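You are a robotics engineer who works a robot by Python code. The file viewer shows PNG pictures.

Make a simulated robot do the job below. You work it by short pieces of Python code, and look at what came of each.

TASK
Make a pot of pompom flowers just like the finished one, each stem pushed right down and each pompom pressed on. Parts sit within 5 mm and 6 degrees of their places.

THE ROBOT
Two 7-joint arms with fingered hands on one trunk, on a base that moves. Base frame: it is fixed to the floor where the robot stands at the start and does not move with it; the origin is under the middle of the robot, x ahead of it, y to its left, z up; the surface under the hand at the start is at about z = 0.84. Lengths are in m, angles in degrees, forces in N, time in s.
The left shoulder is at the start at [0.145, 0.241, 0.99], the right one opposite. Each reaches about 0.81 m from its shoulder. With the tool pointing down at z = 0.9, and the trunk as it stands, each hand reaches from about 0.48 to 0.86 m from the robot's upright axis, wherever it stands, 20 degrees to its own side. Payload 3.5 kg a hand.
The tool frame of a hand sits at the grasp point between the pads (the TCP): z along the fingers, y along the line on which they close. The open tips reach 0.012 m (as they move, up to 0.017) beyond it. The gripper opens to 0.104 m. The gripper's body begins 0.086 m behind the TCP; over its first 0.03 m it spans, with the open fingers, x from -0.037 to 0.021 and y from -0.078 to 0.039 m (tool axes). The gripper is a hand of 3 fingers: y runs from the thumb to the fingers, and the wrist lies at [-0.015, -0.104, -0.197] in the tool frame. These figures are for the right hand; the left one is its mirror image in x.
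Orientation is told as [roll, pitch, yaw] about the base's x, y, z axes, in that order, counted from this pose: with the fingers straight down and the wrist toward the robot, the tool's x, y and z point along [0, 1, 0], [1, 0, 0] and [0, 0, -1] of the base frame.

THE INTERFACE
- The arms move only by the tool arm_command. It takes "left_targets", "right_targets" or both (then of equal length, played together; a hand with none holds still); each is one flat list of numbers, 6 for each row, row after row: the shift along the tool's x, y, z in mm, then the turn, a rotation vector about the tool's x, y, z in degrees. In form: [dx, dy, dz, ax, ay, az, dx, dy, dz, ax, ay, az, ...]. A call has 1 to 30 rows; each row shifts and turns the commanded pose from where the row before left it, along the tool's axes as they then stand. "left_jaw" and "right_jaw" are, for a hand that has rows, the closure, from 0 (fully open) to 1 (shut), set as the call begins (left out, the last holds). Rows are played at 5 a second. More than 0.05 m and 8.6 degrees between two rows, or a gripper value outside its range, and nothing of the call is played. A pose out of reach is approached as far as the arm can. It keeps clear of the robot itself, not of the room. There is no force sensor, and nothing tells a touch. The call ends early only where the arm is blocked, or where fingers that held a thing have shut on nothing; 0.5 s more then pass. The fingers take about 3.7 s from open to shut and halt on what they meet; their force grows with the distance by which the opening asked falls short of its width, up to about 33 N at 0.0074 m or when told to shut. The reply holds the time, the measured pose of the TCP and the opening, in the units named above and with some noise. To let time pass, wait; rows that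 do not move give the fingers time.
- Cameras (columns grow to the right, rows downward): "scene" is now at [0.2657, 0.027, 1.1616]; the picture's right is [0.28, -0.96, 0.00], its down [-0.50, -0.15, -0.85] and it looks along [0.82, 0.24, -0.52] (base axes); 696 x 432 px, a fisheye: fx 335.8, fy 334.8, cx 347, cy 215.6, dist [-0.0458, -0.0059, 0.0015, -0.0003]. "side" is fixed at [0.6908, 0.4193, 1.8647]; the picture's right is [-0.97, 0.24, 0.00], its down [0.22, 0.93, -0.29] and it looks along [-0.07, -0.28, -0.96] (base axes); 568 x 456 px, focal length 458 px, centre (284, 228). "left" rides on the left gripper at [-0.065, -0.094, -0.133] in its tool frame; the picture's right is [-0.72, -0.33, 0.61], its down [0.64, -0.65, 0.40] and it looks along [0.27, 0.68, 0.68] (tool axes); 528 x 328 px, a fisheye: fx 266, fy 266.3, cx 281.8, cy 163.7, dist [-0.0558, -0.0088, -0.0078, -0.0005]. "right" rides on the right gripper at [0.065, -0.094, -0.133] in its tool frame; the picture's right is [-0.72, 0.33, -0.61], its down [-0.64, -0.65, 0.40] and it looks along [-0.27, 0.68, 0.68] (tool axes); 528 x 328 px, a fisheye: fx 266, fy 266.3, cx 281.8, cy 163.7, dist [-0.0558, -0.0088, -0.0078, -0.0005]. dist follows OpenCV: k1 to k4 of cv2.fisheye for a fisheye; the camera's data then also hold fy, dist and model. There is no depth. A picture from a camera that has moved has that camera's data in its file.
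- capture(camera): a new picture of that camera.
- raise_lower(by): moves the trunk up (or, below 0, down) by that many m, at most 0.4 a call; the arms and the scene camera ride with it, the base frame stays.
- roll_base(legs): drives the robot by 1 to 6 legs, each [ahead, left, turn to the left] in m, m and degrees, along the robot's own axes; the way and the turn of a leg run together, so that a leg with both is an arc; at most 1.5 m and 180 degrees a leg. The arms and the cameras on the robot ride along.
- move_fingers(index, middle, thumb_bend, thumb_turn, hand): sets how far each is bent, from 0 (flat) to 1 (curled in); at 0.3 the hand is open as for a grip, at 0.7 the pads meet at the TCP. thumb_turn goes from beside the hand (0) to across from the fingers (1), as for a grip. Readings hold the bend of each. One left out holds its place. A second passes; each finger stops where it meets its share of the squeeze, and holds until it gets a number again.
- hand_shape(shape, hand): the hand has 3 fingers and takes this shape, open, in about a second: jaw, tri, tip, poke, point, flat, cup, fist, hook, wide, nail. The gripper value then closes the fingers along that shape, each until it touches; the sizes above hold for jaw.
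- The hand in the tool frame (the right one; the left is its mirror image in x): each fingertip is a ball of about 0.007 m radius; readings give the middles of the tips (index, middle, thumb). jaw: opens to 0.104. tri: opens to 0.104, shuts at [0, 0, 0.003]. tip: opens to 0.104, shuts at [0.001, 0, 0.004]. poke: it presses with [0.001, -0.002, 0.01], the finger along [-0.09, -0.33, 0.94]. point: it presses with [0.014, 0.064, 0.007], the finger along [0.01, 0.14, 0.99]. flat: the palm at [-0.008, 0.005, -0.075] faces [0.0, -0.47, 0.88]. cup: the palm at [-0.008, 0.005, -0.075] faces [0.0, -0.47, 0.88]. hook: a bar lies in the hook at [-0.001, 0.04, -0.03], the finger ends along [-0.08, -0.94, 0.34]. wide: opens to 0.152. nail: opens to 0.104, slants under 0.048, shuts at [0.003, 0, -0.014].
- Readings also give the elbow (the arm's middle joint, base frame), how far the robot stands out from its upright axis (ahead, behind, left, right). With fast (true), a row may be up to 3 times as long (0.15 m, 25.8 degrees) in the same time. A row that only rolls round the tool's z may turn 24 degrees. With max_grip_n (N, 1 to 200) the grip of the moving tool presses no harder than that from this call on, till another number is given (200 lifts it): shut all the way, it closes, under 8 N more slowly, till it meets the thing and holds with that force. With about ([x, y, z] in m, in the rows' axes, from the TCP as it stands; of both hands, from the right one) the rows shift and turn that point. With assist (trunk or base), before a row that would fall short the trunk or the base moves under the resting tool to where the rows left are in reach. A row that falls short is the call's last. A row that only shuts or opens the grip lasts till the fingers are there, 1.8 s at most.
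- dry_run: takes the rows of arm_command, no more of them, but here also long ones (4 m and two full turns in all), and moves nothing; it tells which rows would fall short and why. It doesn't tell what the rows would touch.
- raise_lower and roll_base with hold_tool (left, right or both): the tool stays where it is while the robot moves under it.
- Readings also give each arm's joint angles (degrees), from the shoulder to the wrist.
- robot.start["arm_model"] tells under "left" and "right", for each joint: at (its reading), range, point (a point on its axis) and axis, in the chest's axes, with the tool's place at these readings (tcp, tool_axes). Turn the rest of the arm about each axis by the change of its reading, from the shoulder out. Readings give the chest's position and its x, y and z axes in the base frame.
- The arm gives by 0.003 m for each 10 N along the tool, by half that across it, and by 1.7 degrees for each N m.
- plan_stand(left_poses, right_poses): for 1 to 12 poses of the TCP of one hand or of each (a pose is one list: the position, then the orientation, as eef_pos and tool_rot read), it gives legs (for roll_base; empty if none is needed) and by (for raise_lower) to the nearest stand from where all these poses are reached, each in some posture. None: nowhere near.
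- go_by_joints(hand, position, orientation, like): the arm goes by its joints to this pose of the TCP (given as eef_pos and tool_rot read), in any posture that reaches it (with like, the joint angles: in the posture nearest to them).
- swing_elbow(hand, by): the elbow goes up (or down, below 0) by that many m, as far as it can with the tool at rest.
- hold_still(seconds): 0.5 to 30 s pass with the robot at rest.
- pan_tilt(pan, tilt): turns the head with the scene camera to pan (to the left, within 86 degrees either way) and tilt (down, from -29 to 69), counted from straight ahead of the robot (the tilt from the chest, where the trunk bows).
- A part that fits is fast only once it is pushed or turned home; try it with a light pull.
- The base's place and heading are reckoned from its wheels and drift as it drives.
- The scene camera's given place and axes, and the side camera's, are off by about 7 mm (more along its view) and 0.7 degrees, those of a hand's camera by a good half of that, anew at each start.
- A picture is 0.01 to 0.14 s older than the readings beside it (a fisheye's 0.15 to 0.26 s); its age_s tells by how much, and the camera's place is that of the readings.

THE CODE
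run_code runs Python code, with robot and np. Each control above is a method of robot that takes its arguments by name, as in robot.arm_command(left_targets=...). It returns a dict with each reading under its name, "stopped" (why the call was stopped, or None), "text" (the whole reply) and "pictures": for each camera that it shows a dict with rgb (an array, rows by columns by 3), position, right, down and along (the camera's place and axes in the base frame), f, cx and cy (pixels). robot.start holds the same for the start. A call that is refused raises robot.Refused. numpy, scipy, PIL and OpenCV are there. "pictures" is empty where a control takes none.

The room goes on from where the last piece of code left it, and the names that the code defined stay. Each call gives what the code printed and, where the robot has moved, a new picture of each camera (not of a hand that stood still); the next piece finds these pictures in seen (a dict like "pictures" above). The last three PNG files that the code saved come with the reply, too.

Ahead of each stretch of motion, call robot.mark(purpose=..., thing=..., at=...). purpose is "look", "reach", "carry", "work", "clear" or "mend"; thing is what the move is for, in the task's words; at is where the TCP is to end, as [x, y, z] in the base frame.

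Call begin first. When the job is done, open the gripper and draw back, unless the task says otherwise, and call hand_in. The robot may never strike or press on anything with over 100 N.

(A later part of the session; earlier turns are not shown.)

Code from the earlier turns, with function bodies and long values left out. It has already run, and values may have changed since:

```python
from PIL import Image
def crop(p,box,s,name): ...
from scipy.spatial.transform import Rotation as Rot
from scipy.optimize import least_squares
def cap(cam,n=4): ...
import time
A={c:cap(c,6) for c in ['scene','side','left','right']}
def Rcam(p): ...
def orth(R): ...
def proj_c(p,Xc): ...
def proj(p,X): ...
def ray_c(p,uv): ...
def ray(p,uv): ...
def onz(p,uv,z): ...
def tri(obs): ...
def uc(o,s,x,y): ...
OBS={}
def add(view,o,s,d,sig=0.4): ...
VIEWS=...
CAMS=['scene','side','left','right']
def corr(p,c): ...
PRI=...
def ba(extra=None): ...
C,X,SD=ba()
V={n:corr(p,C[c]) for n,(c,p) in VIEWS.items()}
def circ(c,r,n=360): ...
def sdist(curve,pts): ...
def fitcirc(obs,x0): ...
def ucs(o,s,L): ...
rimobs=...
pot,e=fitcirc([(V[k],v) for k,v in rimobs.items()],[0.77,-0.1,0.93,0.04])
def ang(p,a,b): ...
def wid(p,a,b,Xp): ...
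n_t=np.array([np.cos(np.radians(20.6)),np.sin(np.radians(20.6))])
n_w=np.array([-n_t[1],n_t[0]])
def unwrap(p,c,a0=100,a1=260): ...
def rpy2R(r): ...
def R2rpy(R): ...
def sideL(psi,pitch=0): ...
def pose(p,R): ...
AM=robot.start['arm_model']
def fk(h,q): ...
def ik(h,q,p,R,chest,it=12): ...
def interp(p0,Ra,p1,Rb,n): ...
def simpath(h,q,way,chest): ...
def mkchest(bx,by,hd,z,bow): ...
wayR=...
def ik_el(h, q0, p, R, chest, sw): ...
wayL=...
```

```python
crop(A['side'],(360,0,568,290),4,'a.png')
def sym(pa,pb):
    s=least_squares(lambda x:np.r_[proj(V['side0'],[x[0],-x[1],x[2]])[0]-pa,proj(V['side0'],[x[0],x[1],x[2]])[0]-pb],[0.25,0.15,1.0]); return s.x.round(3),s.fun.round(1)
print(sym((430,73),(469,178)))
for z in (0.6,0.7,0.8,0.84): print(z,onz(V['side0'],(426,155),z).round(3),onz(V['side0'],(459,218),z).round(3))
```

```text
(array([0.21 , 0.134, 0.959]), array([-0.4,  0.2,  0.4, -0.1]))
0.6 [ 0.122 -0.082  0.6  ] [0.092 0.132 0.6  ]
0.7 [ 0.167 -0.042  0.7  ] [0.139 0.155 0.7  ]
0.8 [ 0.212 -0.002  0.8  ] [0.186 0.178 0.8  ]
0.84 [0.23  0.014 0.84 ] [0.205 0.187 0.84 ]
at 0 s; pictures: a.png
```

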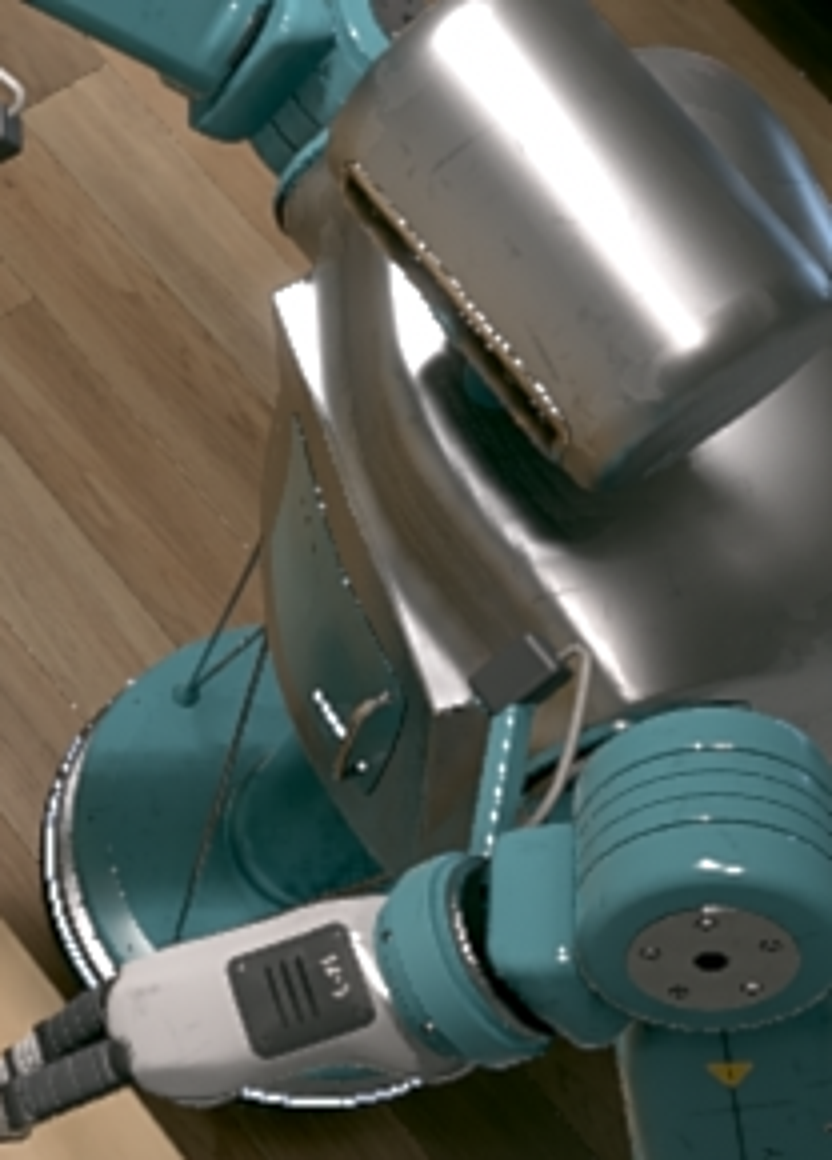

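```python
robot.mark(purpose="reach",thing="cork plug, stems and pot (take the working stand)",at=[0.844,-0.126,1.109])
r=robot.roll_base(legs=[[0.25,-0.182,14]])
print(r['text'])
```

```text
clock: 2.4
left_eef_pos: [0.6617, 0.269, 1.1796]
left_tool_rot: [0.0, 0.0, 13.9]
left_opening: 0.1038
left_shape: jaw
left_bend: [0.3, 0.3, 0.3, 0.97]
left_fingertips: [[-0.0058, 0.0581, 0.003], [0.0107, 0.0588, 0.0037], [0.0002, -0.0586, 0.0022]]
left_joint angles: [158.5, 51.4, -73.6, 87.1, 96.2, -115.2, 38.1]
left_elbow: [0.4307, 0.3621, 1.1506]
right_eef_pos: [0.8427, -0.131, 1.1082]
right_tool_rot: [0.0, 0.1, 13.9]
right_opening: 0.1036
right_shape: jaw
right_bend: [0.3, 0.3, 0.3, 0.97]
right_fingertips: [[0.0066, 0.058, 0.0026], [-0.0109, 0.0586, 0.0043], [-0.0007, -0.0593, 0.0021]]
right_joint angles: [134.8, 22.9, -58.7, 87.7, 75.9, -115.2, 58.4]
right_elbow: [0.7368, -0.3786, 1.1208]
trunk travel left (down, up): [-0.091, 0.663]
robot x, y, heading: [0.2673, -0.1517, 13.9]
stands out: [0.64, 0.24, 0.53, 0.411]
chest position: [0.3908, -0.1205, 0.9965]
chest axes: [[0.9088, 0.2246, -0.3516], [-0.2399, 0.9708, 0.0], [0.3413, 0.0843, 0.9361]]
head pan, tilt: [16.2, 31.5]
at 2 s; pictures: scene, right, left, side
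```

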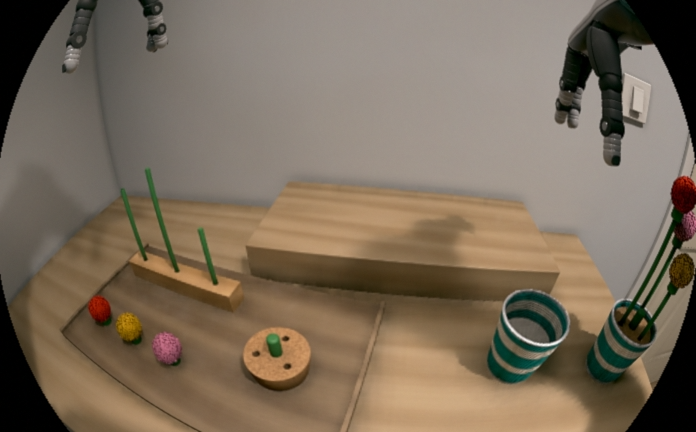

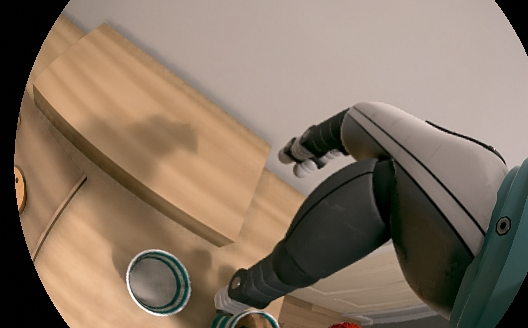

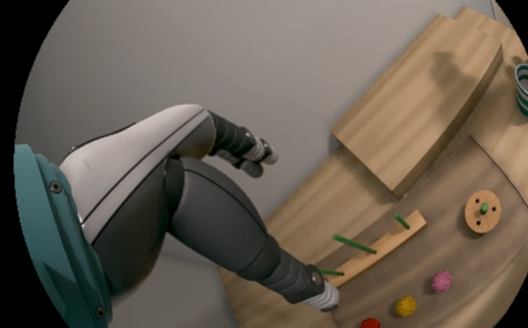

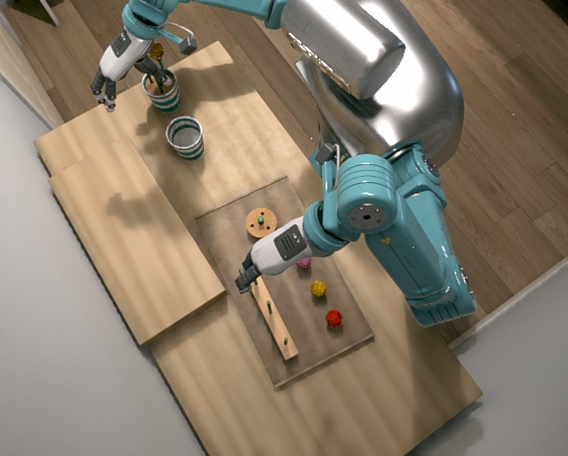

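```python
for c in ['scene','left','right']:
    VIEWS[c+'1']=(c,cap(c,4))
robot.mark(purpose="reach",thing="cork plug, stems and pot (working height)",at=[0.843,-0.131,1.108])
r=robot.raise_lower(by=0.22,hold_tool="both")
print(r['text'])
```

```text
clock: 6.2
left_eef_pos: [0.6635, 0.2676, 1.1782]
left_tool_rot: [0.0, 0.1, 13.9]
left_opening: 0.1038
left_shape: jaw
left_bend: [0.3, 0.3, 0.3, 0.97]
left_fingertips: [[-0.0058, 0.0581, 0.003], [0.0107, 0.0588, 0.0037], [0.0002, -0.0586, 0.0022]]
left_joint angles: [124.1, 67.4, -89.6, 113.6, 83.0, -83.6, 46.6]
left_elbow: [0.3289, 0.3868, 1.274]
right_eef_pos: [0.8454, -0.1303, 1.1075]
right_tool_rot: [0.0, 0.2, 13.9]
right_opening: 0.1036
right_shape: jaw
right_bend: [0.3, 0.3, 0.3, 0.97]
right_fingertips: [[0.0066, 0.058, 0.0026], [-0.0109, 0.0586, 0.0043], [-0.0007, -0.0593, 0.0021]]
right_joint angles: [98.2, 30.8, -74.1, 98.9, 59.6, -90.8, 63.5]
right_elbow: [0.6831, -0.4305, 1.2255]
trunk travel left (down, up): [-0.311, 0.443]
robot x, y, heading: [0.2678, -0.1519, 13.9]
stands out: [0.641, 0.24, 0.573, 0.44]
chest position: [0.3102, -0.1407, 1.2154]
chest axes: [[0.9636, 0.2383, -0.1212], [-0.2401, 0.9707, 0.0], [0.1177, 0.0291, 0.9926]]
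head pan, tilt: [16.2, 31.5]
at 6 s; pictures: scene, side
```

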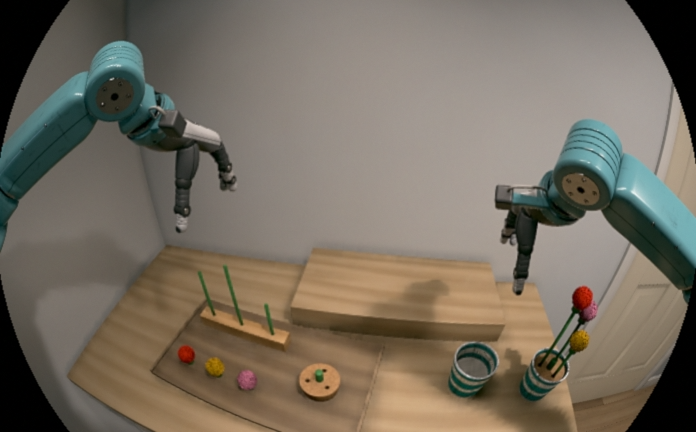

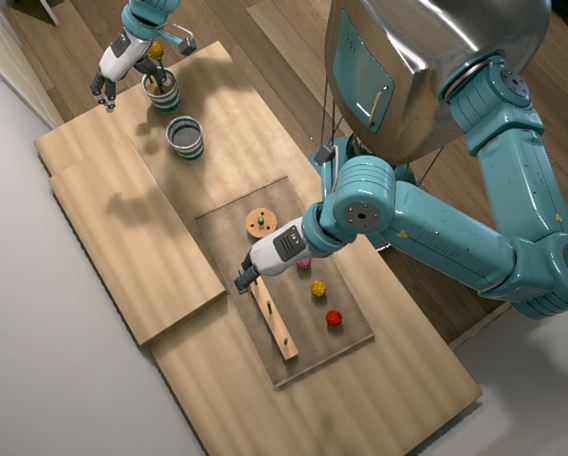

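```python
LAST=r
for c in ['scene','left','right']:
    VIEWS[c+'2']=(c,cap(c,4))
def chest_of(r): return np.array(r['chest position']),orth(np.array(r['chest axes']).T)
def fkb(h,r):
    t,R,_,_=fk(h,r[h+'_joint angles']); cp,cR=chest_of(r); return cp+cR@t,cR@R
for h in ['left','right']:
    for rr,p in [(robot.start,A[h]),(LAST,VIEWS[h+'2'][1])]:
        R=rpy2R(rr[h+'_tool_rot']); print(h,R.T@(p['position']-rr[h+'_eef_pos']),fkb(h,rr)[0].round(4),rr[h+'_eef_pos']); print((R.T@Rcam(p)).round(4).T.tolist())
    print([q['position'] for q in VIEWS[h+'1'][1]['all']],[q['position'] for q in VIEWS[h+'2'][1]['all']])
crop(VIEWS['scene1'][1],(80,160,330,400),5,'a.png')
crop(VIEWS['left1'][1],(310,170,520,328),6,'b.png')
crop(VIEWS['scene2'][1],(165,255,365,410),6,'c.png')
```

```text
left [-0.06333256 -0.0955     -0.13318967] [0.4834 0.3114 1.1797] [0.4834, 0.3112, 1.1789]
[[-0.7191, -0.3266, 0.6134], [0.6406, -0.6537, 0.4029], [0.2693, 0.6826, 0.6793]]
left [-0.06440065 -0.09508084 -0.13313426] [0.6624 0.2677 1.1798] [0.6635, 0.2676, 1.1782]
[[-0.7196, -0.3239, 0.6143], [0.6397, -0.6535, 0.4047], [0.2703, 0.6841, 0.6774]]
[array([0.5858, 0.1829, 1.3128]), array([0.5858, 0.1829, 1.3128]), array([0.5858, 0.1829, 1.3128]), array([0.5858, 0.1829, 1.3128])] [array([0.5869, 0.1823, 1.3115]), array([0.5869, 0.1823, 1.3115]), array([0.5869, 0.1823, 1.3115]), array([0.5869, 0.1823, 1.3115])]
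right [ 0.0633 -0.0924 -0.1335] [ 0.5645 -0.1182  1.1083] [0.5634, -0.116, 1.1089]
[[-0.7192, 0.3271, -0.613], [-0.6409, -0.6528, 0.4037], [-0.2682, 0.6832, 0.6791]]
right [ 0.06593815 -0.09540541 -0.13316778] [ 0.8438 -0.1302  1.1087] [0.8454, -0.1303, 1.1075]
[[-0.7185, 0.3248, -0.6149], [-0.6415, -0.6514, 0.4053], [-0.2689, 0.6857, 0.6764]]
[array([ 0.7369, -0.0878,  1.2399]), array([ 0.7369, -0.0878,  1.2399]), array([ 0.7369, -0.0878,  1.2399]), array([ 0.7369, -0.0878,  1.2399])] [array([ 0.7374, -0.0891,  1.241 ]), array([ 0.7374, -0.0891,  1.241 ]), array([ 0.7374, -0.0891,  1.241 ]), array([ 0.7374, -0.0891,  1.241 ])]
at 6 s; pictures: a.png, b.png, c.png
```

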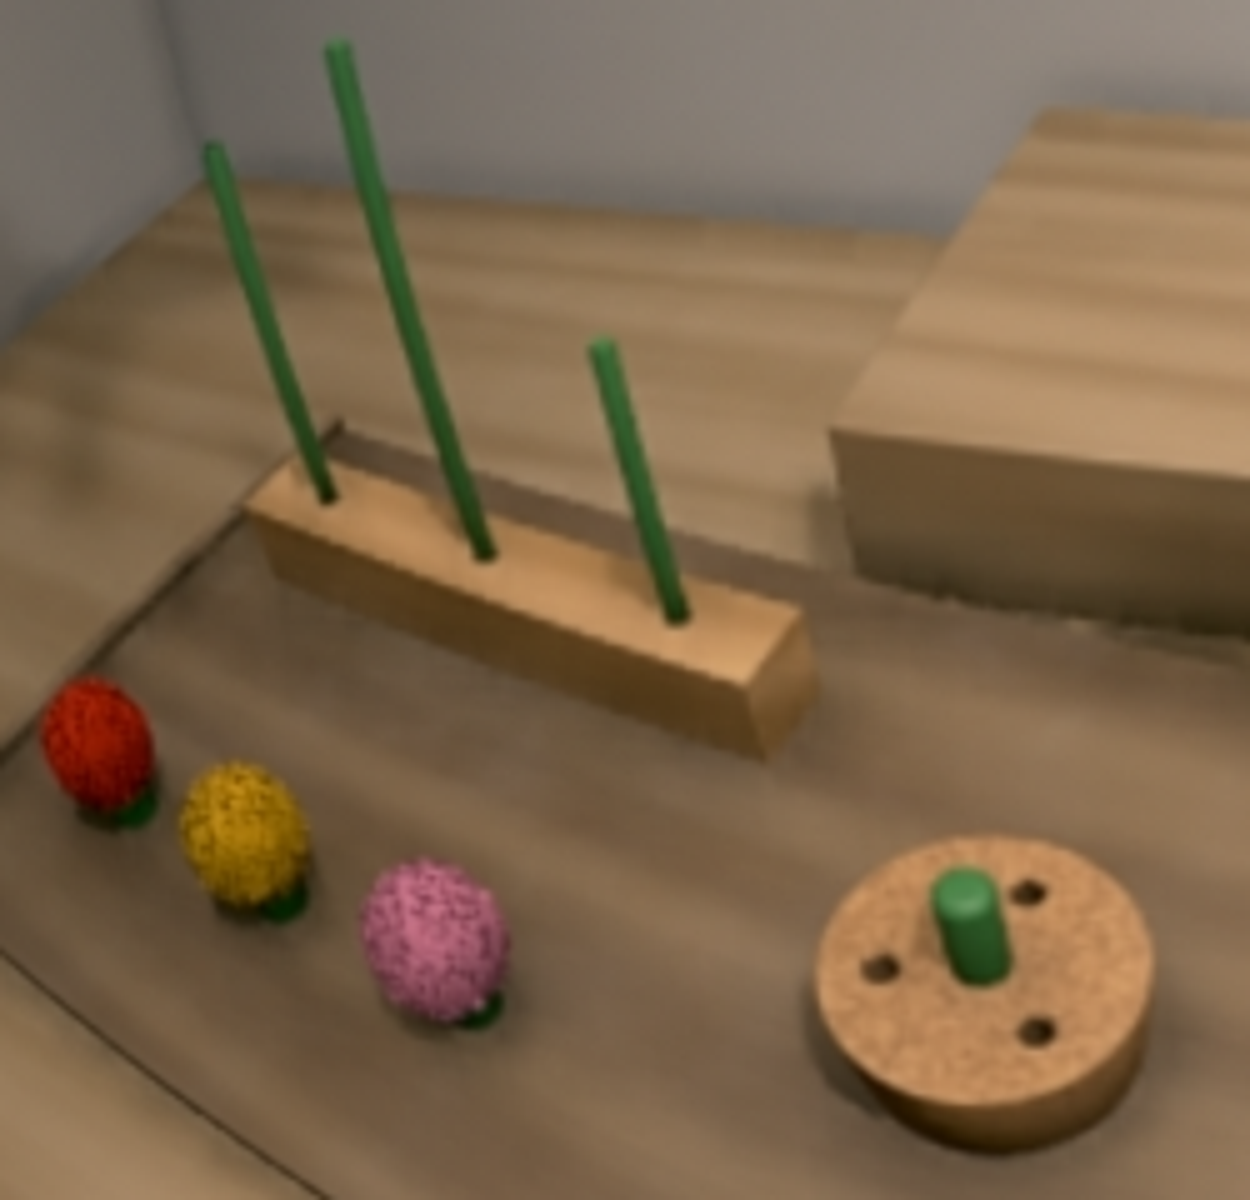

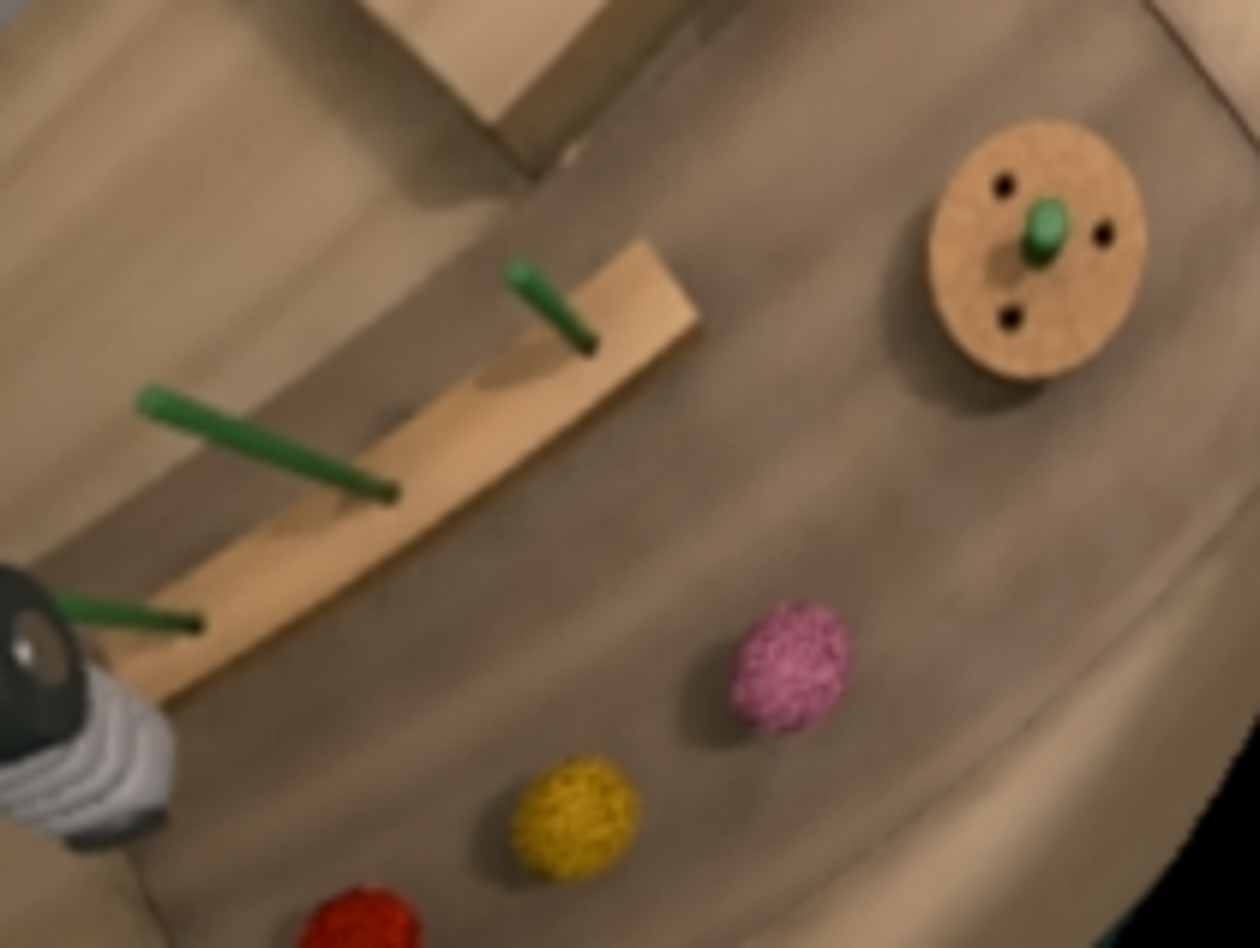

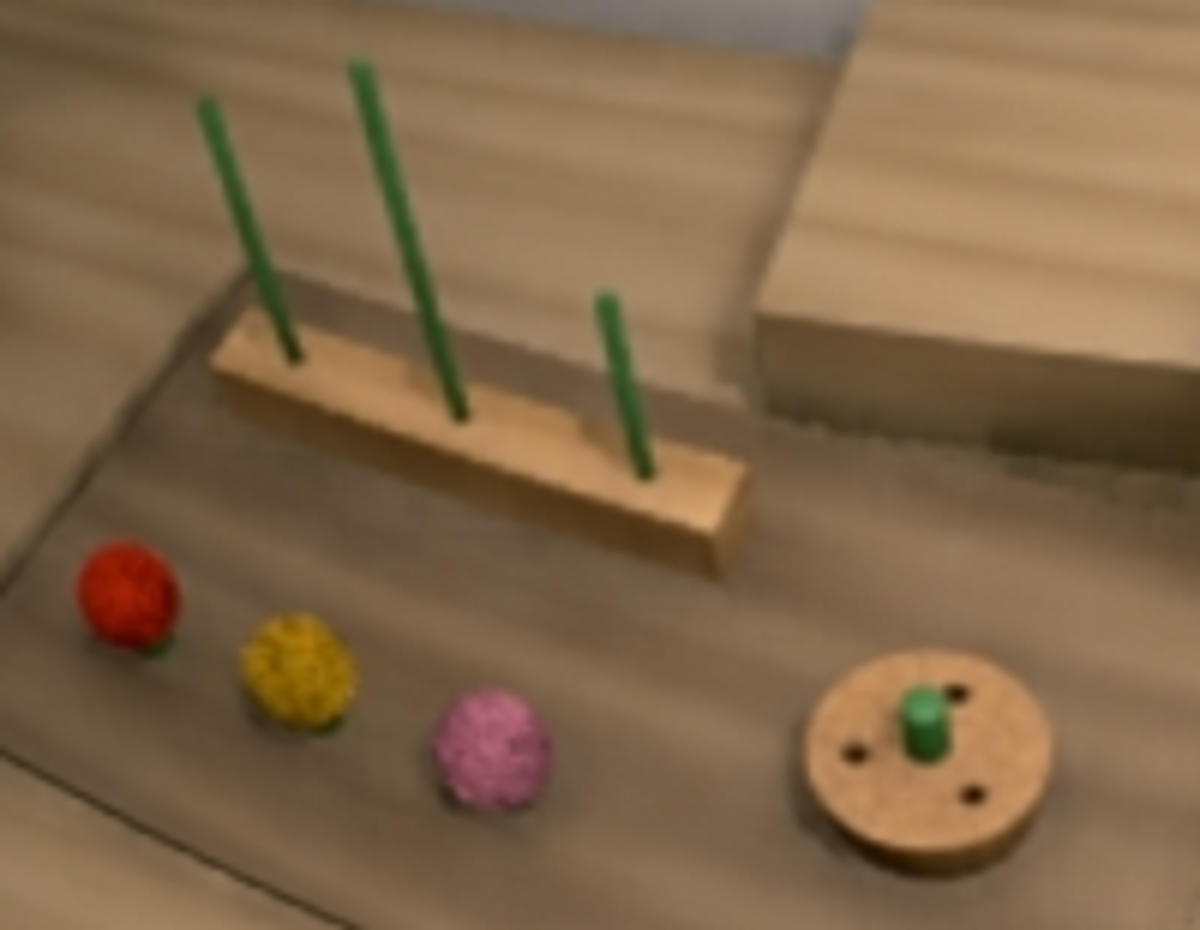

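```python
add('scene1',(80,160),5,dict(h1=(1037,1031),h2=(1028,892),h3=(881,968),peg=(965,891),pink=(435,941),yel=(245,834),red=(98,745),Stop=(602,348),Ltop=(338,46),Mtop=(214,148),Sb=(677,616),Lb=(485,553),Mb=(328,496),rk1=(748,684),rk2=(803,608),rk3=(244,505),ri1=(830,429),ri2=(1045,110)),0.3)
add('left1',(310,170),6,dict(h1=(1104,234),h2=(1004,186),h3=(1010,317),peg=(1048,220),pink=(792,666),yel=(576,819),Stop=(519,274),Ltop=(152,401),Sb=(588,346),Lb=(391,493),Mb=(195,624),rk1=(701,317),rk2=(644,236),ri1=(493,125)),0.3)
add('scene2',(165,255),6,dict(h1=(973,795),h2=(957,693),h3=(855,753),peg=(926,705),pink=(493,750),yel=(299,671),red=(128,595),Stop=(607,300),Ltop=(360,69),Mtop=(207,106),Sb=(646,471),Lb=(460,413),Mb=(295,356),rk1=(712,535),rk2=(749,465),rk3=(211,363),rk4=(254,309),ri1=(755,312)),0.3)
del OBS['t3'][0]
def smp(p,X3):
    uv=proj(p,X3.reshape(-1,3)).astype(np.float32); im=p.get('rgbf',p['rgb']).astype(np.float32)
    from scipy.ndimage import map_coordinates
    return np.stack([map_coordinates(im[...,c],[uv[:,1],uv[:,0]],order=1,mode='nearest') for c in range(3)],-1).reshape(X3.shape[:-1]+(3,))
GROUPS=[(['h1','h2','h3'],.0002),(['pink','yel','red'],.0003),(['rk1','rk2','rk3','rk4','Sb','Lb','Mb'],.0005),(['t1','t2','t3'],.0005),(['tr1','tr2','tr3'],.0005),(['ri1','ri2','ri3'],.0005)]
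from scipy.sparse import lil_matrix
def drift(p,d):
    q=dict(p); Rz=Rot.from_rotvec([0,0,d[2]]).as_matrix(); q['position']=Rz@p['position']+[d[0],d[1],0]
    for k in ['right','down','along']: q[k]=Rz@p[k]
    return q
VS=np.array([.0006]*3+[np.radians(.06)]*3)
def ba(extra=None,quiet=False):
    global C,X,SD,V,DR
    names=[k for k in OBS if len(OBS[k])>1]
    vns=[vn for vn in VIEWS if any(n==vn for k in names for n,_,_ in OBS[k])]
    X0=np.array([X[k] if k in X else tri([(corr(VIEWS[n][1],C[VIEWS[n][0]]),uv) for n,uv,s in OBS[k]])[0] for k in names])
    Ls={vn:[(i,uv,s) for i,k in enumerate(names) for n,uv,s in OBS[k] if n==vn] for vn in vns}
    Ls={vn:(np.array([a[0] for a in L]),np.array([a[1] for a in L]),np.array([a[2] for a in L])[:,None]) for vn,L in Ls.items()}
    o=27+6*len(vns); cache={}
    def view(x,j):
        vn=vns[j]; c,p=VIEWS[vn]; i=CAMS.index(c); cc=x[6*i:6*i+6]+(x[27+6*j:33+6*j] if c!='side' else 0)
        old=vn in('scene0','left0','right0') or c=='side'
        key=(j,cc.tobytes(),x[24:27].tobytes() if old else 0)
        if key not in cache:
            q=corr(p,cc); cache[key]=drift(q,x[24:27]) if old else q
        return cache[key]
    def res(x):
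        Cc={c:x[6*i:6*i+6] for i,c in enumerate(CAMS)}; Xa=x[o:].reshape(-1,3); Xd=dict(zip(names,Xa))
        r=[Cc[c]/PRI[c] for c in CAMS]+[x[24:27]/[.006,.006,.01],(x[27:o].reshape(-1,6)/VS).ravel()]
        for j,vn in enumerate(vns):
            i,u,s=Ls[vn]; r.append(((proj(view(x,j),Xa[i])-u)/s).ravel())
        for g,s in GROUPS:
            z=np.array([Xd[k][2] for k in g if k in Xd]); r.append((z-z.mean())/s)
        if extra: r.append(extra(Cc,Xd))
        return np.concatenate(r)
    s=least_squares(res,np.r_[np.concatenate([C[c] for c in CAMS]),np.zeros(o-24),X0.ravel()],x_scale=0.001,loss='soft_l1',f_scale=2,max_nfev=25)
    sd=np.sqrt(np.diag(np.linalg.inv(s.jac.T@s.jac)))
    C={c:s.x[6*i:6*i+6] for i,c in enumerate(CAMS)}; X=dict(zip(names,s.x[o:].reshape(-1,3))); SD=dict(zip(names,sd[o:].reshape(-1,3))); DR=s.x[24:27]
    V={vn:corr(p,C[c]) for vn,(c,p) in VIEWS.items()}; V.update({vn:view(s.x,j) for j,vn in enumerate(vns)})
    print('rms %.2f'%np.sqrt(np.mean(s.fun**2)),'drift',(DR*1e3).round(1))
    if not quiet:
        for i,c in enumerate(CAMS): print(c,(C[c][:3]*1e3).round(1),np.degrees(C[c][3:]).round(2),'sd',(sd[6*i:6*i+3]*1e3).round(1),np.degrees(sd[6*i+3:6*i+6]).round(2))
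    for k in names:
        for n,uv,sg in OBS[k]:
            e=proj(V[n],X[k])[0]-uv
            if np.abs(e).max()>2.5*sg: print('  outlier',k,n,e.round(1))
t=time.time(); ba(); print(time.time()-t)
for k in X: print(k,X[k].round(4),(SD[k]*1e3).round(1))
pot,e=fitcirc([(V[k],v) for k,v in rimobs.items()],pot); print('pot',pot.round(4),e)
from PIL import ImageDraw
def show(p,box,s,name=None,pts=[],curves=[]):
    box=[int(round(b)) for b in box]
    im=Image.fromarray(p['rgb']).crop(box); im=im.resize((im.width*s,im.height*s),Image.BICUBIC); d=ImageDraw.Draw(im)
    f=lambda P:(proj(p,P)+0.5-box[:2])*s
    for P in pts:
        x,y=f(P)[0]; d.line([x-6,y,x+6,y],fill=(255,0,255)); d.line([x,y-6,x,y+6],fill=(255,0,255))
    for Cv in curves:
        for x,y in f(Cv): d.rectangle([x-.6,y-.6,x+.6,y+.6],fill=(255,0,255))
    if name: im.save(name)
    return im
def around(p,P,w,h=None):
    u=proj(p,P)[0].round(); h=h or w; return [int(u[0]-w),int(u[1]-h),int(u[0]+w),int(u[1]+h)]
def tile(ims,name):
    W=sum(i.width for i in ims); H=max(i.height for i in ims); o=Image.new('RGB',(W,H)); x=0
    for i in ims: o.paste(i,(x,0)); x+=i.width
    o.save(name)
tile([show(V[k],around(V[k],pot[:3],45),6,curves=[circ(pot[:3],pot[3],90)]) for k in ['scene1','right2','scene2']],'a.png')
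```

```text
rms 0.55 drift [ 2.3 -1.7  0.6]
scene [-0.4 -6.2  6.7] [ 0.2   0.91 -0.05] sd [2.  2.2 2.6] [0.13 0.17 0.12]
side [4.  1.3 6.7] [ 0.11  0.19 -0.42] sd [3.  2.8 3.6] [0.16 0.16 0.18]
left [ 0.3  0.6 -2.7] [-0.09  0.12  0.08] sd [1.9 1.8 2.6] [0.16 0.16 0.15]
right [0.7 0.3 3.9] [-0.21  0.    0.2 ] sd [1.9 1.9 2.7] [0.19 0.17 0.17]
  outlier rk4 scene2 [-0.8  0. ]
  outlier ri3 right0 [0.4 1.8]
0.5114414691925049
h1 [0.6552 0.0814 0.8811] [2.4 2.  3. ]
h2 [0.6835 0.1041 0.8812] [2.4 2.  3. ]
h3 [0.6498 0.1174 0.8811] [2.4 2.  2.9]
peg [0.6633 0.101  0.9054] [2.3 2.  2.9]
pink [0.5913 0.2064 0.8786] [2.4 2.1 3. ]
yel [0.5748 0.2744 0.8787] [2.4 2.2 3. ]
red [0.5583 0.3422 0.8787] [2.5 2.4 3. ]
Stop [0.7025 0.2336 0.9646] [2.4 2.1 2.7]
Ltop [0.6864 0.3011 1.0344] [2.4 2.1 2.6]
Mtop [0.6698 0.369  0.9994] [2.5 2.3 2.7]
Sb [0.7022 0.2339 0.8818] [2.4 2.1 3. ]
Lb [0.6859 0.3017 0.8819] [2.5 2.3 3. ]
Mb [0.6697 0.3699 0.8819] [2.5 2.4 3. ]
rk1 [0.6949 0.2006 0.8813] [2.4 2.1 3. ]
rk2 [0.7237 0.2079 0.8817] [2.4 2.1 3. ]
rk3 [0.6482 0.3945 0.8811] [2.6 2.5 3. ]
rk4 [0.6759 0.4019 0.8813] [2.6 2.5 3. ]
ri1 [0.7683 0.2353 0.9003] [2.5 2.2 3. ]
ri2 [0.9564 0.3061 0.9007] [3.1 2.5 3. ]
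Fred [ 0.8219 -0.2548  1.0922] [2.8 2.6 2.6]
t1 [ 0.664  -0.4324  0.8411] [3.2 3.8 3.3]
t2 [0.2916 0.5607 0.8411] [3.5 3.6 3.3]
t3 [ 1.1617 -0.2416  0.8411] [4.3 3.5 3.3]
tr1 [ 0.5775 -0.0092  0.8539] [2.5 2.1 3.2]
tr2 [0.4812 0.3933 0.854 ] [2.8 2.8 3.2]
tr3 [0.8082 0.048  0.854 ] [2.9 2.3 3.2]
ri3 [ 1.108  -0.1017  0.9007] [3.8 3.  3.1]
pot [ 0.7867 -0.1315  0.9305  0.0388] 0.40794086448441463
at 6 s; pictures: a.png
```

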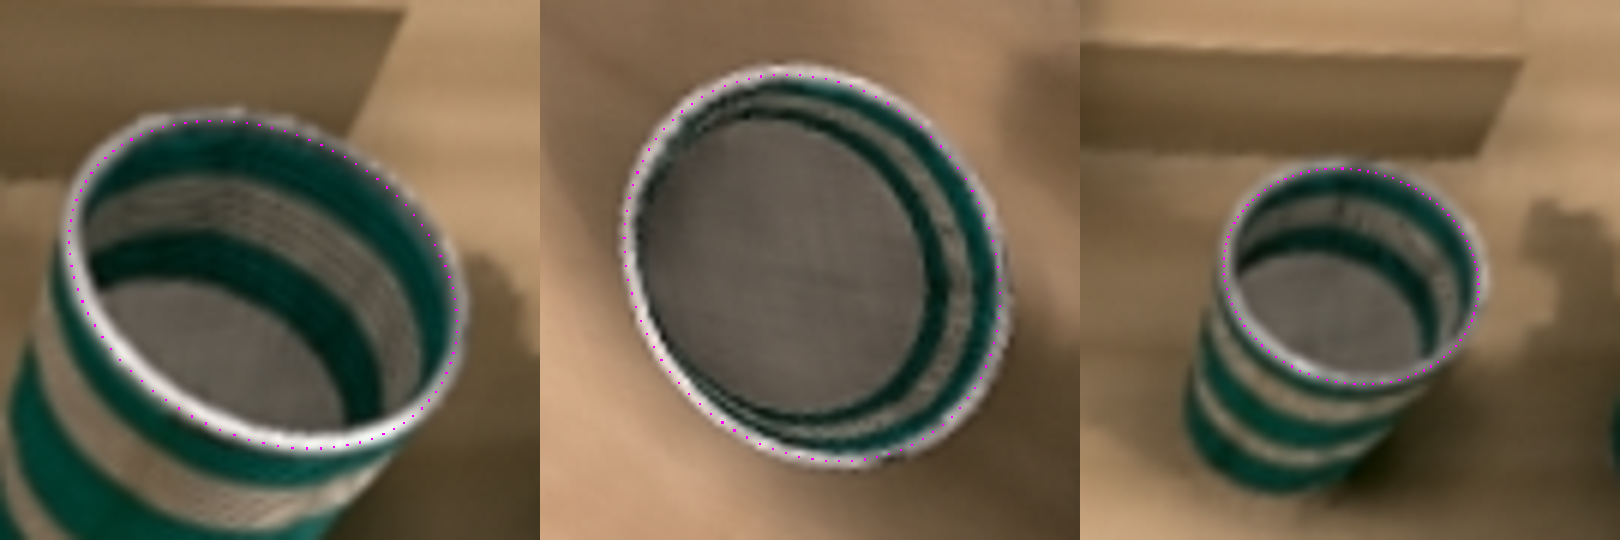

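```python
from scipy.interpolate import CubicSpline
CMD={h:[(np.array(LAST[h+'_eef_pos'])+fkb(h,LAST)[0])/2,rpy2R([0,0.1,13.9])] for h in ['left','right']}
LOG=[]
def rows_from(h,poses):
    p,R=CMD[h]; out=[]
    for p1,R1 in poses:
        out+=list(R.T@(p1-p)*1e3)+list(np.degrees(Rot.from_matrix(R.T@R1).as_rotvec())); p,R=p1,R1
    return [float(v) for v in out]
def ease(n):
    s=np.arange(1,n+1)/n; return 0.25*s+0.75*(1-np.cos(np.pi*s))/2
def path(h,p1,R1=None,n=10,via=[],rs=(0,1),start=None):
    # Bezier curve through the control points 'via', eased by arc length
    p0,Ra=start or CMD[h]; R1=Ra if R1 is None else R1
    from scipy.special import comb
    Pc=np.array([p0]+[np.array(v,float) for v in via]+[np.array(p1,float)]); m=len(Pc)-1; t=np.linspace(0,1,400)[:,None]
    B=sum(comb(m,i)*t**i*(1-t)**(m-i)*Pc[i] for i in range(m+1)); L=np.r_[0,np.cumsum(np.linalg.norm(np.diff(B,axis=0),axis=1)+1e-12)]; L/=L[-1]
    rv=Rot.from_matrix(Ra.T@R1).as_rotvec()
    return [(np.array([np.interp(s,L,B[:,k]) for k in range(3)]),Ra@Rot.from_rotvec(rv*np.clip((s-rs[0])/(rs[1]-rs[0]),0,1)).as_matrix()) for s in ease(n)]
CAMOFF={'left':np.array([-.065,-.094,-.133]),'right':np.array([.065,-.094,-.133])}
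def report(h,r):
    p,R=CMD[h]; f,Rf=fkb(h,r)
    s='t %.1f %s stopped=%s cmd %s | eef-cmd %s fk-cmd %s'%(r['clock'],h,r['stopped'],p.round(4),((r[h+'_eef_pos']-p)*1e3).round(1),((f-p)*1e3).round(1))
    if h in r['pictures']: s+=' cam-cmd %s'%((r['pictures'][h]['position']-R@CAMOFF[h]-p)*1e3).round(1)
    print(s); print('   rot err',np.degrees(Rot.from_matrix(rpy2R(r[h+'_tool_rot'])@R.T).as_rotvec()).round(2),'open',r[h+'_opening'],'q',r[h+'_joint angles'],'elbow',r[h+'_elbow'],'chest',r['chest position']); print('   tips',r[h+'_fingertips'])
def run(h,poses,jaw=None,**kw):
    global LAST
    a={h+'_targets':rows_from(h,poses)}
    if jaw is not None: a[h+'_jaw']=float(jaw)
    r=robot.arm_command(**a,**kw); CMD[h]=[poses[-1][0].copy(),poses[-1][1].copy()]; LAST=r; LOG.append((h,CMD[h],r)); report(h,r)
    if r['stopped']: print(r['text'])
    return r
def dry(h,poses): print(robot.dry_run(**{h+'_targets':rows_from(h,poses)})['text'])
def mark(purpose,thing,at): robot.mark(purpose=purpose,thing=thing,at=[round(float(v),4) for v in at])
Rg=rpy2R([0,0,74])
pg=np.array([X['peg'][0],X['peg'][1],0.94])-Rg@np.array([-0.0022,0.001,0])
ps=path('right',pg,Rg,16,via=[[0.69,0.07,1.06]],rs=(0,0.9))
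d=robot.dry_run(right_targets=rows_from('right',ps)); print(d['text'])
if 'every row is in reach' in d['text']:
    mark('reach','cork plug',pg); r=run('right',ps,jaw=0.68)
```

```text
every row is in reach
right fingertips at the last pose, as now bent (base frame): [[0.67, 0.159, 0.937], [0.686, 0.155, 0.936], [0.643, 0.045, 0.938]]
t 9.8 right stopped=None cmd [0.6609 0.1006 0.94  ] | eef-cmd [-0.1  0.4 -0.7] fk-cmd [-1.2  0.5 -1.6]
   rot err [-0.27 -0.23  0.  ] open 0.0335 q [80.6, 1.9, -86.2, 88.4, 56.2, -59.9, 29.7] elbow [0.6629, -0.281, 1.1344] chest [0.3086, -0.1409, 1.2162]
   tips [[0.0054, 0.0235, 0.0047], [-0.011, 0.0233, 0.0041], [-0.0002, -0.0241, 0.0031]]
at 10 s; pictures: scene, right, side
```

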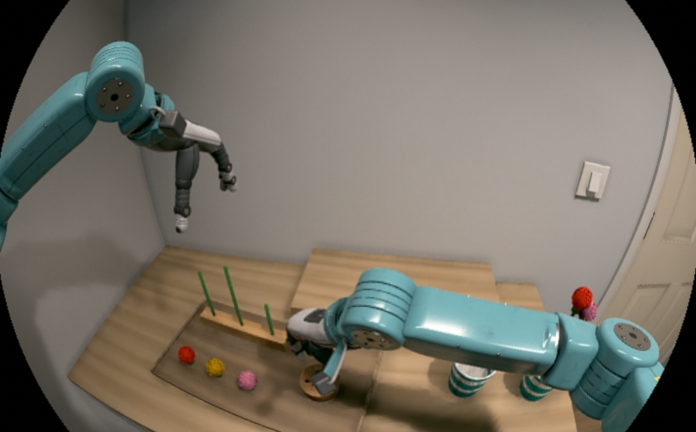

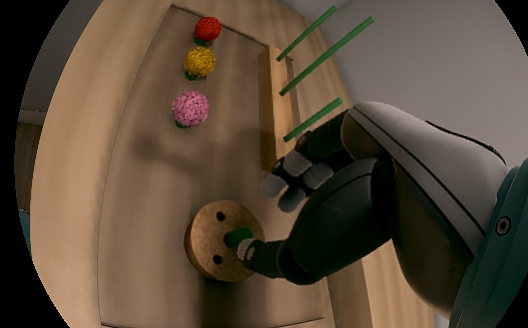

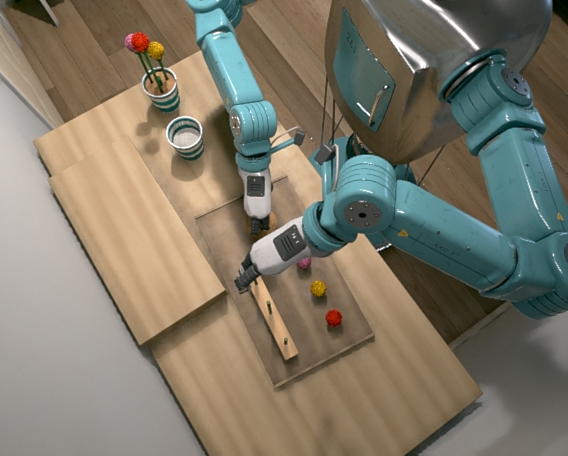

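```python
def newview(c,name,n=4):
    p=cap(c,n); VIEWS[name]=(c,p); V[name]=corr(p,C[c]); p['read']=LAST
    if c=='side': V[name]=drift(V[name],DR)
    if c in CMD:
        p['cmd']=[CMD[c][0].copy(),CMD[c][1].copy()]; print(name,'cam-cmd',((p['position']-CMD[c][1]@CAMOFF[c]-CMD[c][0])*1e3).round(1))
    return V[name]
def bright(p,g=0.6):
    q=dict(p); q['rgb']=(255*(p.get('rgbf',p['rgb'])/255.)**g).astype(np.uint8); return q
def sph(p,c,r,n=60):
    d=c-p['position']; D=np.linalg.norm(d); d=d/D; a=np.cross(d,[0.1,0.2,1]); a/=np.linalg.norm(a); b=np.cross(d,a); t=np.linspace(0,2*np.pi,n,endpoint=False)[:,None]
    return c-d*r*r/D+r*np.sqrt(1-(r/D)**2)*(a*np.cos(t)+b*np.sin(t))
CAMROT={'left':orth(np.array([[-0.7191,-0.3258,0.6138],[0.6409,-0.6528,0.4041],[0.2690,0.6838,0.6782]]).T),'right':orth(np.array([[-0.7191,0.3258,-0.6138],[-0.6409,-0.6528,0.4041],[-0.2690,0.6838,0.6782]]).T)}
def toolof(name):
    h,p=VIEWS[name]; R=orth(Rcam(p))@CAMROT[h].T; return p['position']-R@CAMOFF[h],R
def tipsof(name):
    h,p=VIEWS[name]; t,R=toolof(name); return t+np.array(p['read'][h+'_fingertips'])@R.T
v=newview('right','right3')
print(toolof('right3')[0],R2rpy(toolof('right3')[1]))
show(bright(v),(175,140,345,295),7,'a.png',pts=[X[k] for k in ['h1','h2','h3','peg']],curves=[sph(v,c,.007) for c in tipsof('right3')])
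show(bright(v,.8),(160,0,385,180),6,'b.png',pts=list(X.values()))
```

```text
right3 cam-cmd [-0.9  0.9 -0.4]
[0.66039209 0.10076378 0.93944495] [-0.25894671  0.27532894 74.00073743]
at 10 s; pictures: a.png, b.png
```

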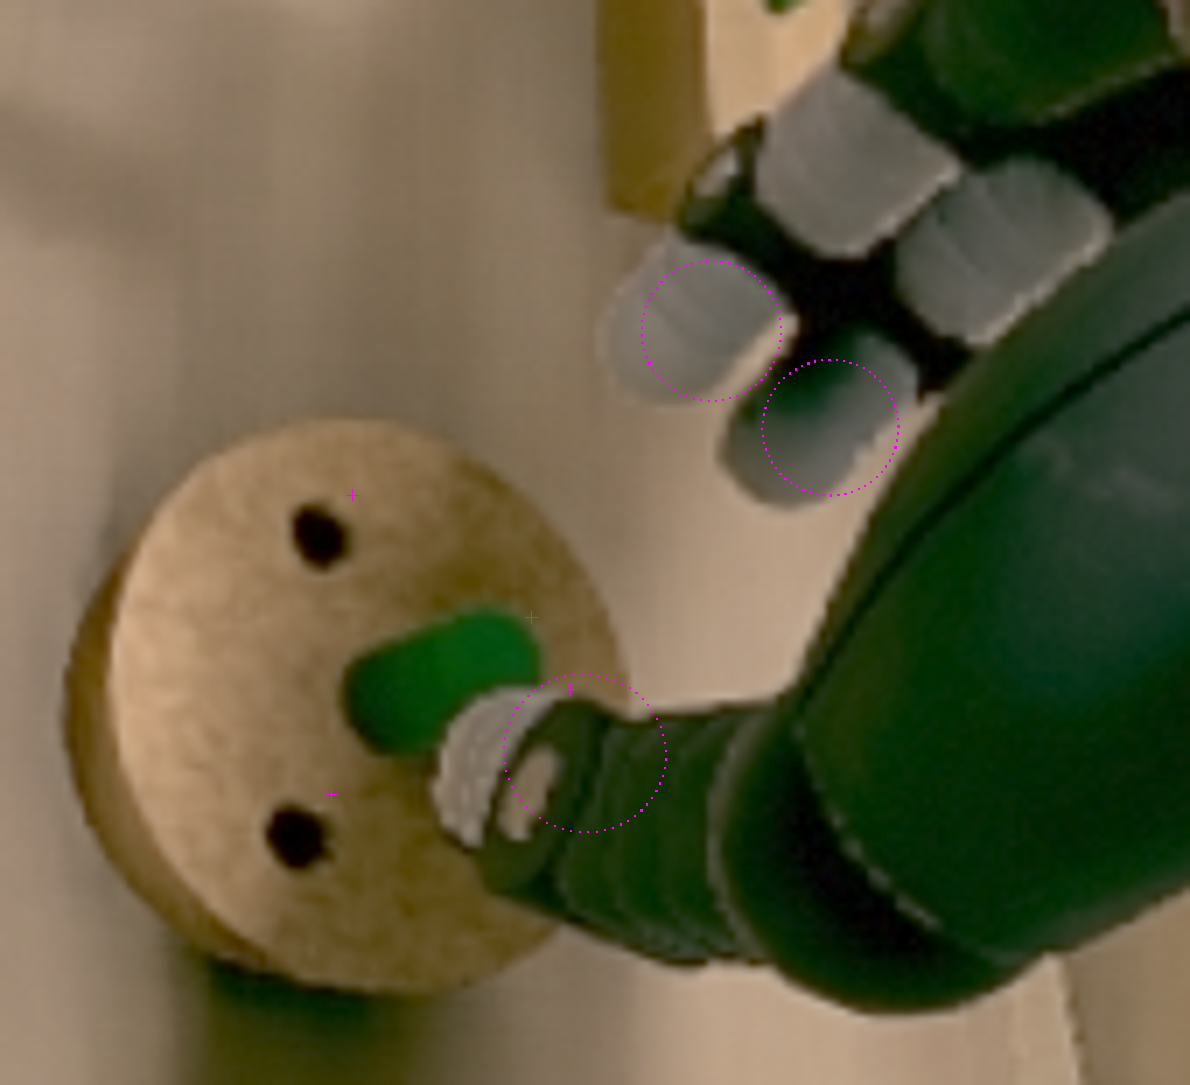

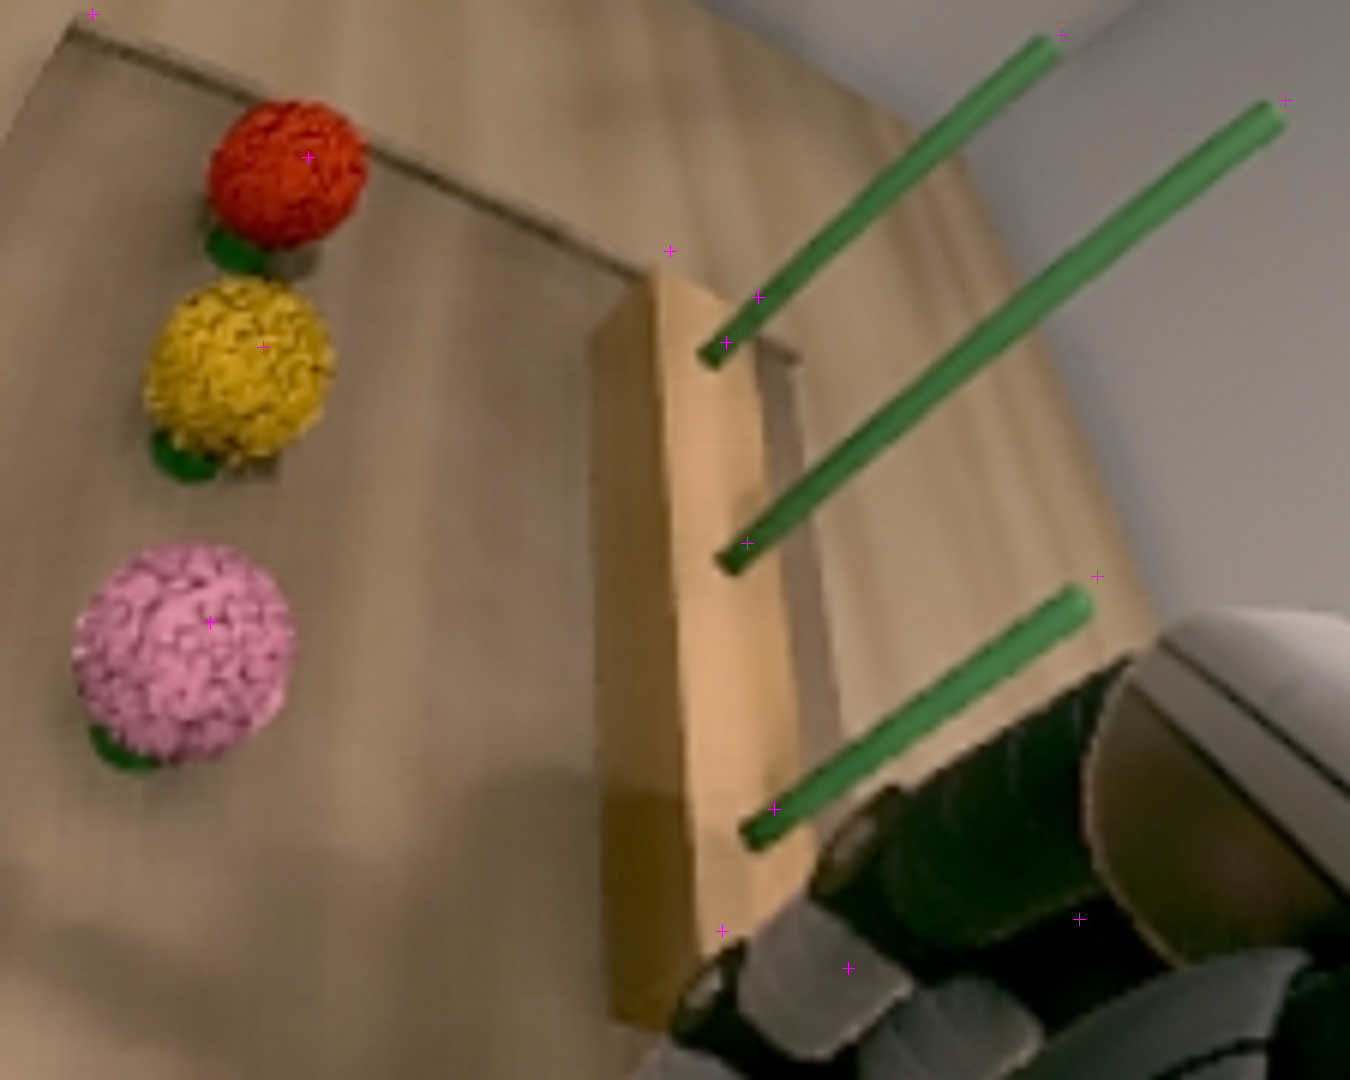

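```python
add('right3',(175,140),7,dict(h3=(320,537),h1=(296,837)),0.3)
add('right3',(160,0),6,dict(pink=(185,651),yel=(239,371),red=(288,174),Stop=(1080,599),Ltop=(1274,113),Mtop=(1049,46),Sb=(754,836),Lb=(730,563),Mb=(710,357),rk3=(653,268),tr2=(72,27)),0.35)
ba()
for k in X: print(k,X[k].round(4),(SD[k]*1e3).round(1))
pot,e=fitcirc([(V[k],v) for k,v in rimobs.items()],pot); print('pot',pot.round(4),e)
v=V['right3']
show(bright(v),(175,140,345,295),7,'a.png',pts=[X[k] for k in ['h1','h2','h3','peg']],curves=[sph(v,c,.007) for c in tipsof('right3')])
A['right']['read']=robot.start; A['left']['read']=robot.start
tr,tl=tipsof('right0'),tipsof('left0')
tile([show(bright(V['scene0']),(545,90,635,180),6,curves=[sph(V['scene0'],c,.007,30) for c in tr]),show(bright(V['scene0']),(55,10,175,90),6,curves=[sph(V['scene0'],c,.007,30) for c in tl])],'b.png')
tile([show(V['side0'],(235,40,325,90),8,curves=[sph(V['side0'],c,.007,30) for c in tr]),show(V['side0'],(345,250,395,300),8,curves=[sph(V['side0'],c,.007,30) for c in tl])],'c.png')
```

```text
rms 0.57 drift [ 1.3 -1.3  0.1]
scene [ 3.2 -5.   7.8] [ 0.18  0.88 -0.18] sd [1.2 2.1 1.8] [0.11 0.16 0.11]
side [2.8 1.3 5. ] [ 0.14  0.03 -0.51] sd [2.8 2.7 3.4] [0.15 0.14 0.17]
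left [ 1.8 -0.9 -1.1] [-0.09  0.13 -0.05] sd [1.8 1.6 2.1] [0.15 0.15 0.13]
right [3.6 0.5 7.2] [-0.14  0.04  0.07] sd [1.7 1.4 2.1] [0.15 0.13 0.13]
  outlier rk4 scene2 [-0.8  0. ]
  outlier ri3 right0 [0.4 1.9]
h1 [0.6579 0.0789 0.8776] [1.4 1.3 2.8]
h2 [0.6865 0.1017 0.8776] [1.4 1.4 2.8]
h3 [0.6525 0.115  0.8776] [1.4 1.4 2.8]
peg [0.6661 0.0986 0.9021] [1.4 1.4 2.7]
pink [0.5937 0.2045 0.8748] [1.4 1.6 2.7]
yel [0.577  0.2728 0.8748] [1.6 1.8 2.7]
red [0.5602 0.3409 0.8748] [1.7 2.  2.7]
Stop [0.7052 0.232  0.9616] [1.6 1.7 2.6]
Ltop [0.6888 0.2999 1.0316] [1.6 1.8 2.5]
Mtop [0.6721 0.3681 0.9963] [1.8 2.  2.5]
Sb [0.7051 0.2322 0.878 ] [1.6 1.7 2.8]
Lb [0.6886 0.3003 0.8781] [1.7 1.9 2.8]
Mb [0.672  0.3688 0.8781] [1.8 2.1 2.8]
rk1 [0.6978 0.1987 0.8776] [1.5 1.6 2.8]
rk2 [0.7267 0.2061 0.878 ] [1.6 1.7 2.8]
rk3 [0.6505 0.3935 0.8771] [1.8 2.2 2.8]
rk4 [0.6783 0.4011 0.8774] [1.9 2.2 2.8]
ri1 [0.7714 0.2337 0.8968] [1.7 1.8 2.8]
ri2 [0.9606 0.3052 0.8972] [2.4 2.3 2.9]
Fred [ 0.8259 -0.2589  1.0905] [1.9 1.7 2.6]
t1 [ 0.6681 -0.439   0.8373] [2.2 2.6 3.1]
t2 [0.2918 0.5598 0.8373] [2.7 3.2 3.1]
t3 [ 1.1688 -0.2459  0.8373] [3.4 3.  3.2]
tr1 [ 0.5802 -0.0126  0.85  ] [1.5 1.4 2.9]
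tr2 [0.4822 0.3918 0.8501] [1.9 2.4 2.9]
tr3 [0.8123 0.0452 0.8501] [2.1 1.8 3. ]
ri3 [ 1.1143 -0.105   0.8973] [2.9 2.5 2.9]
pot [ 0.7907 -0.1352  0.9277  0.039 ] 0.3749854935576601
at 10 s; pictures: a.png, b.png, c.png
```

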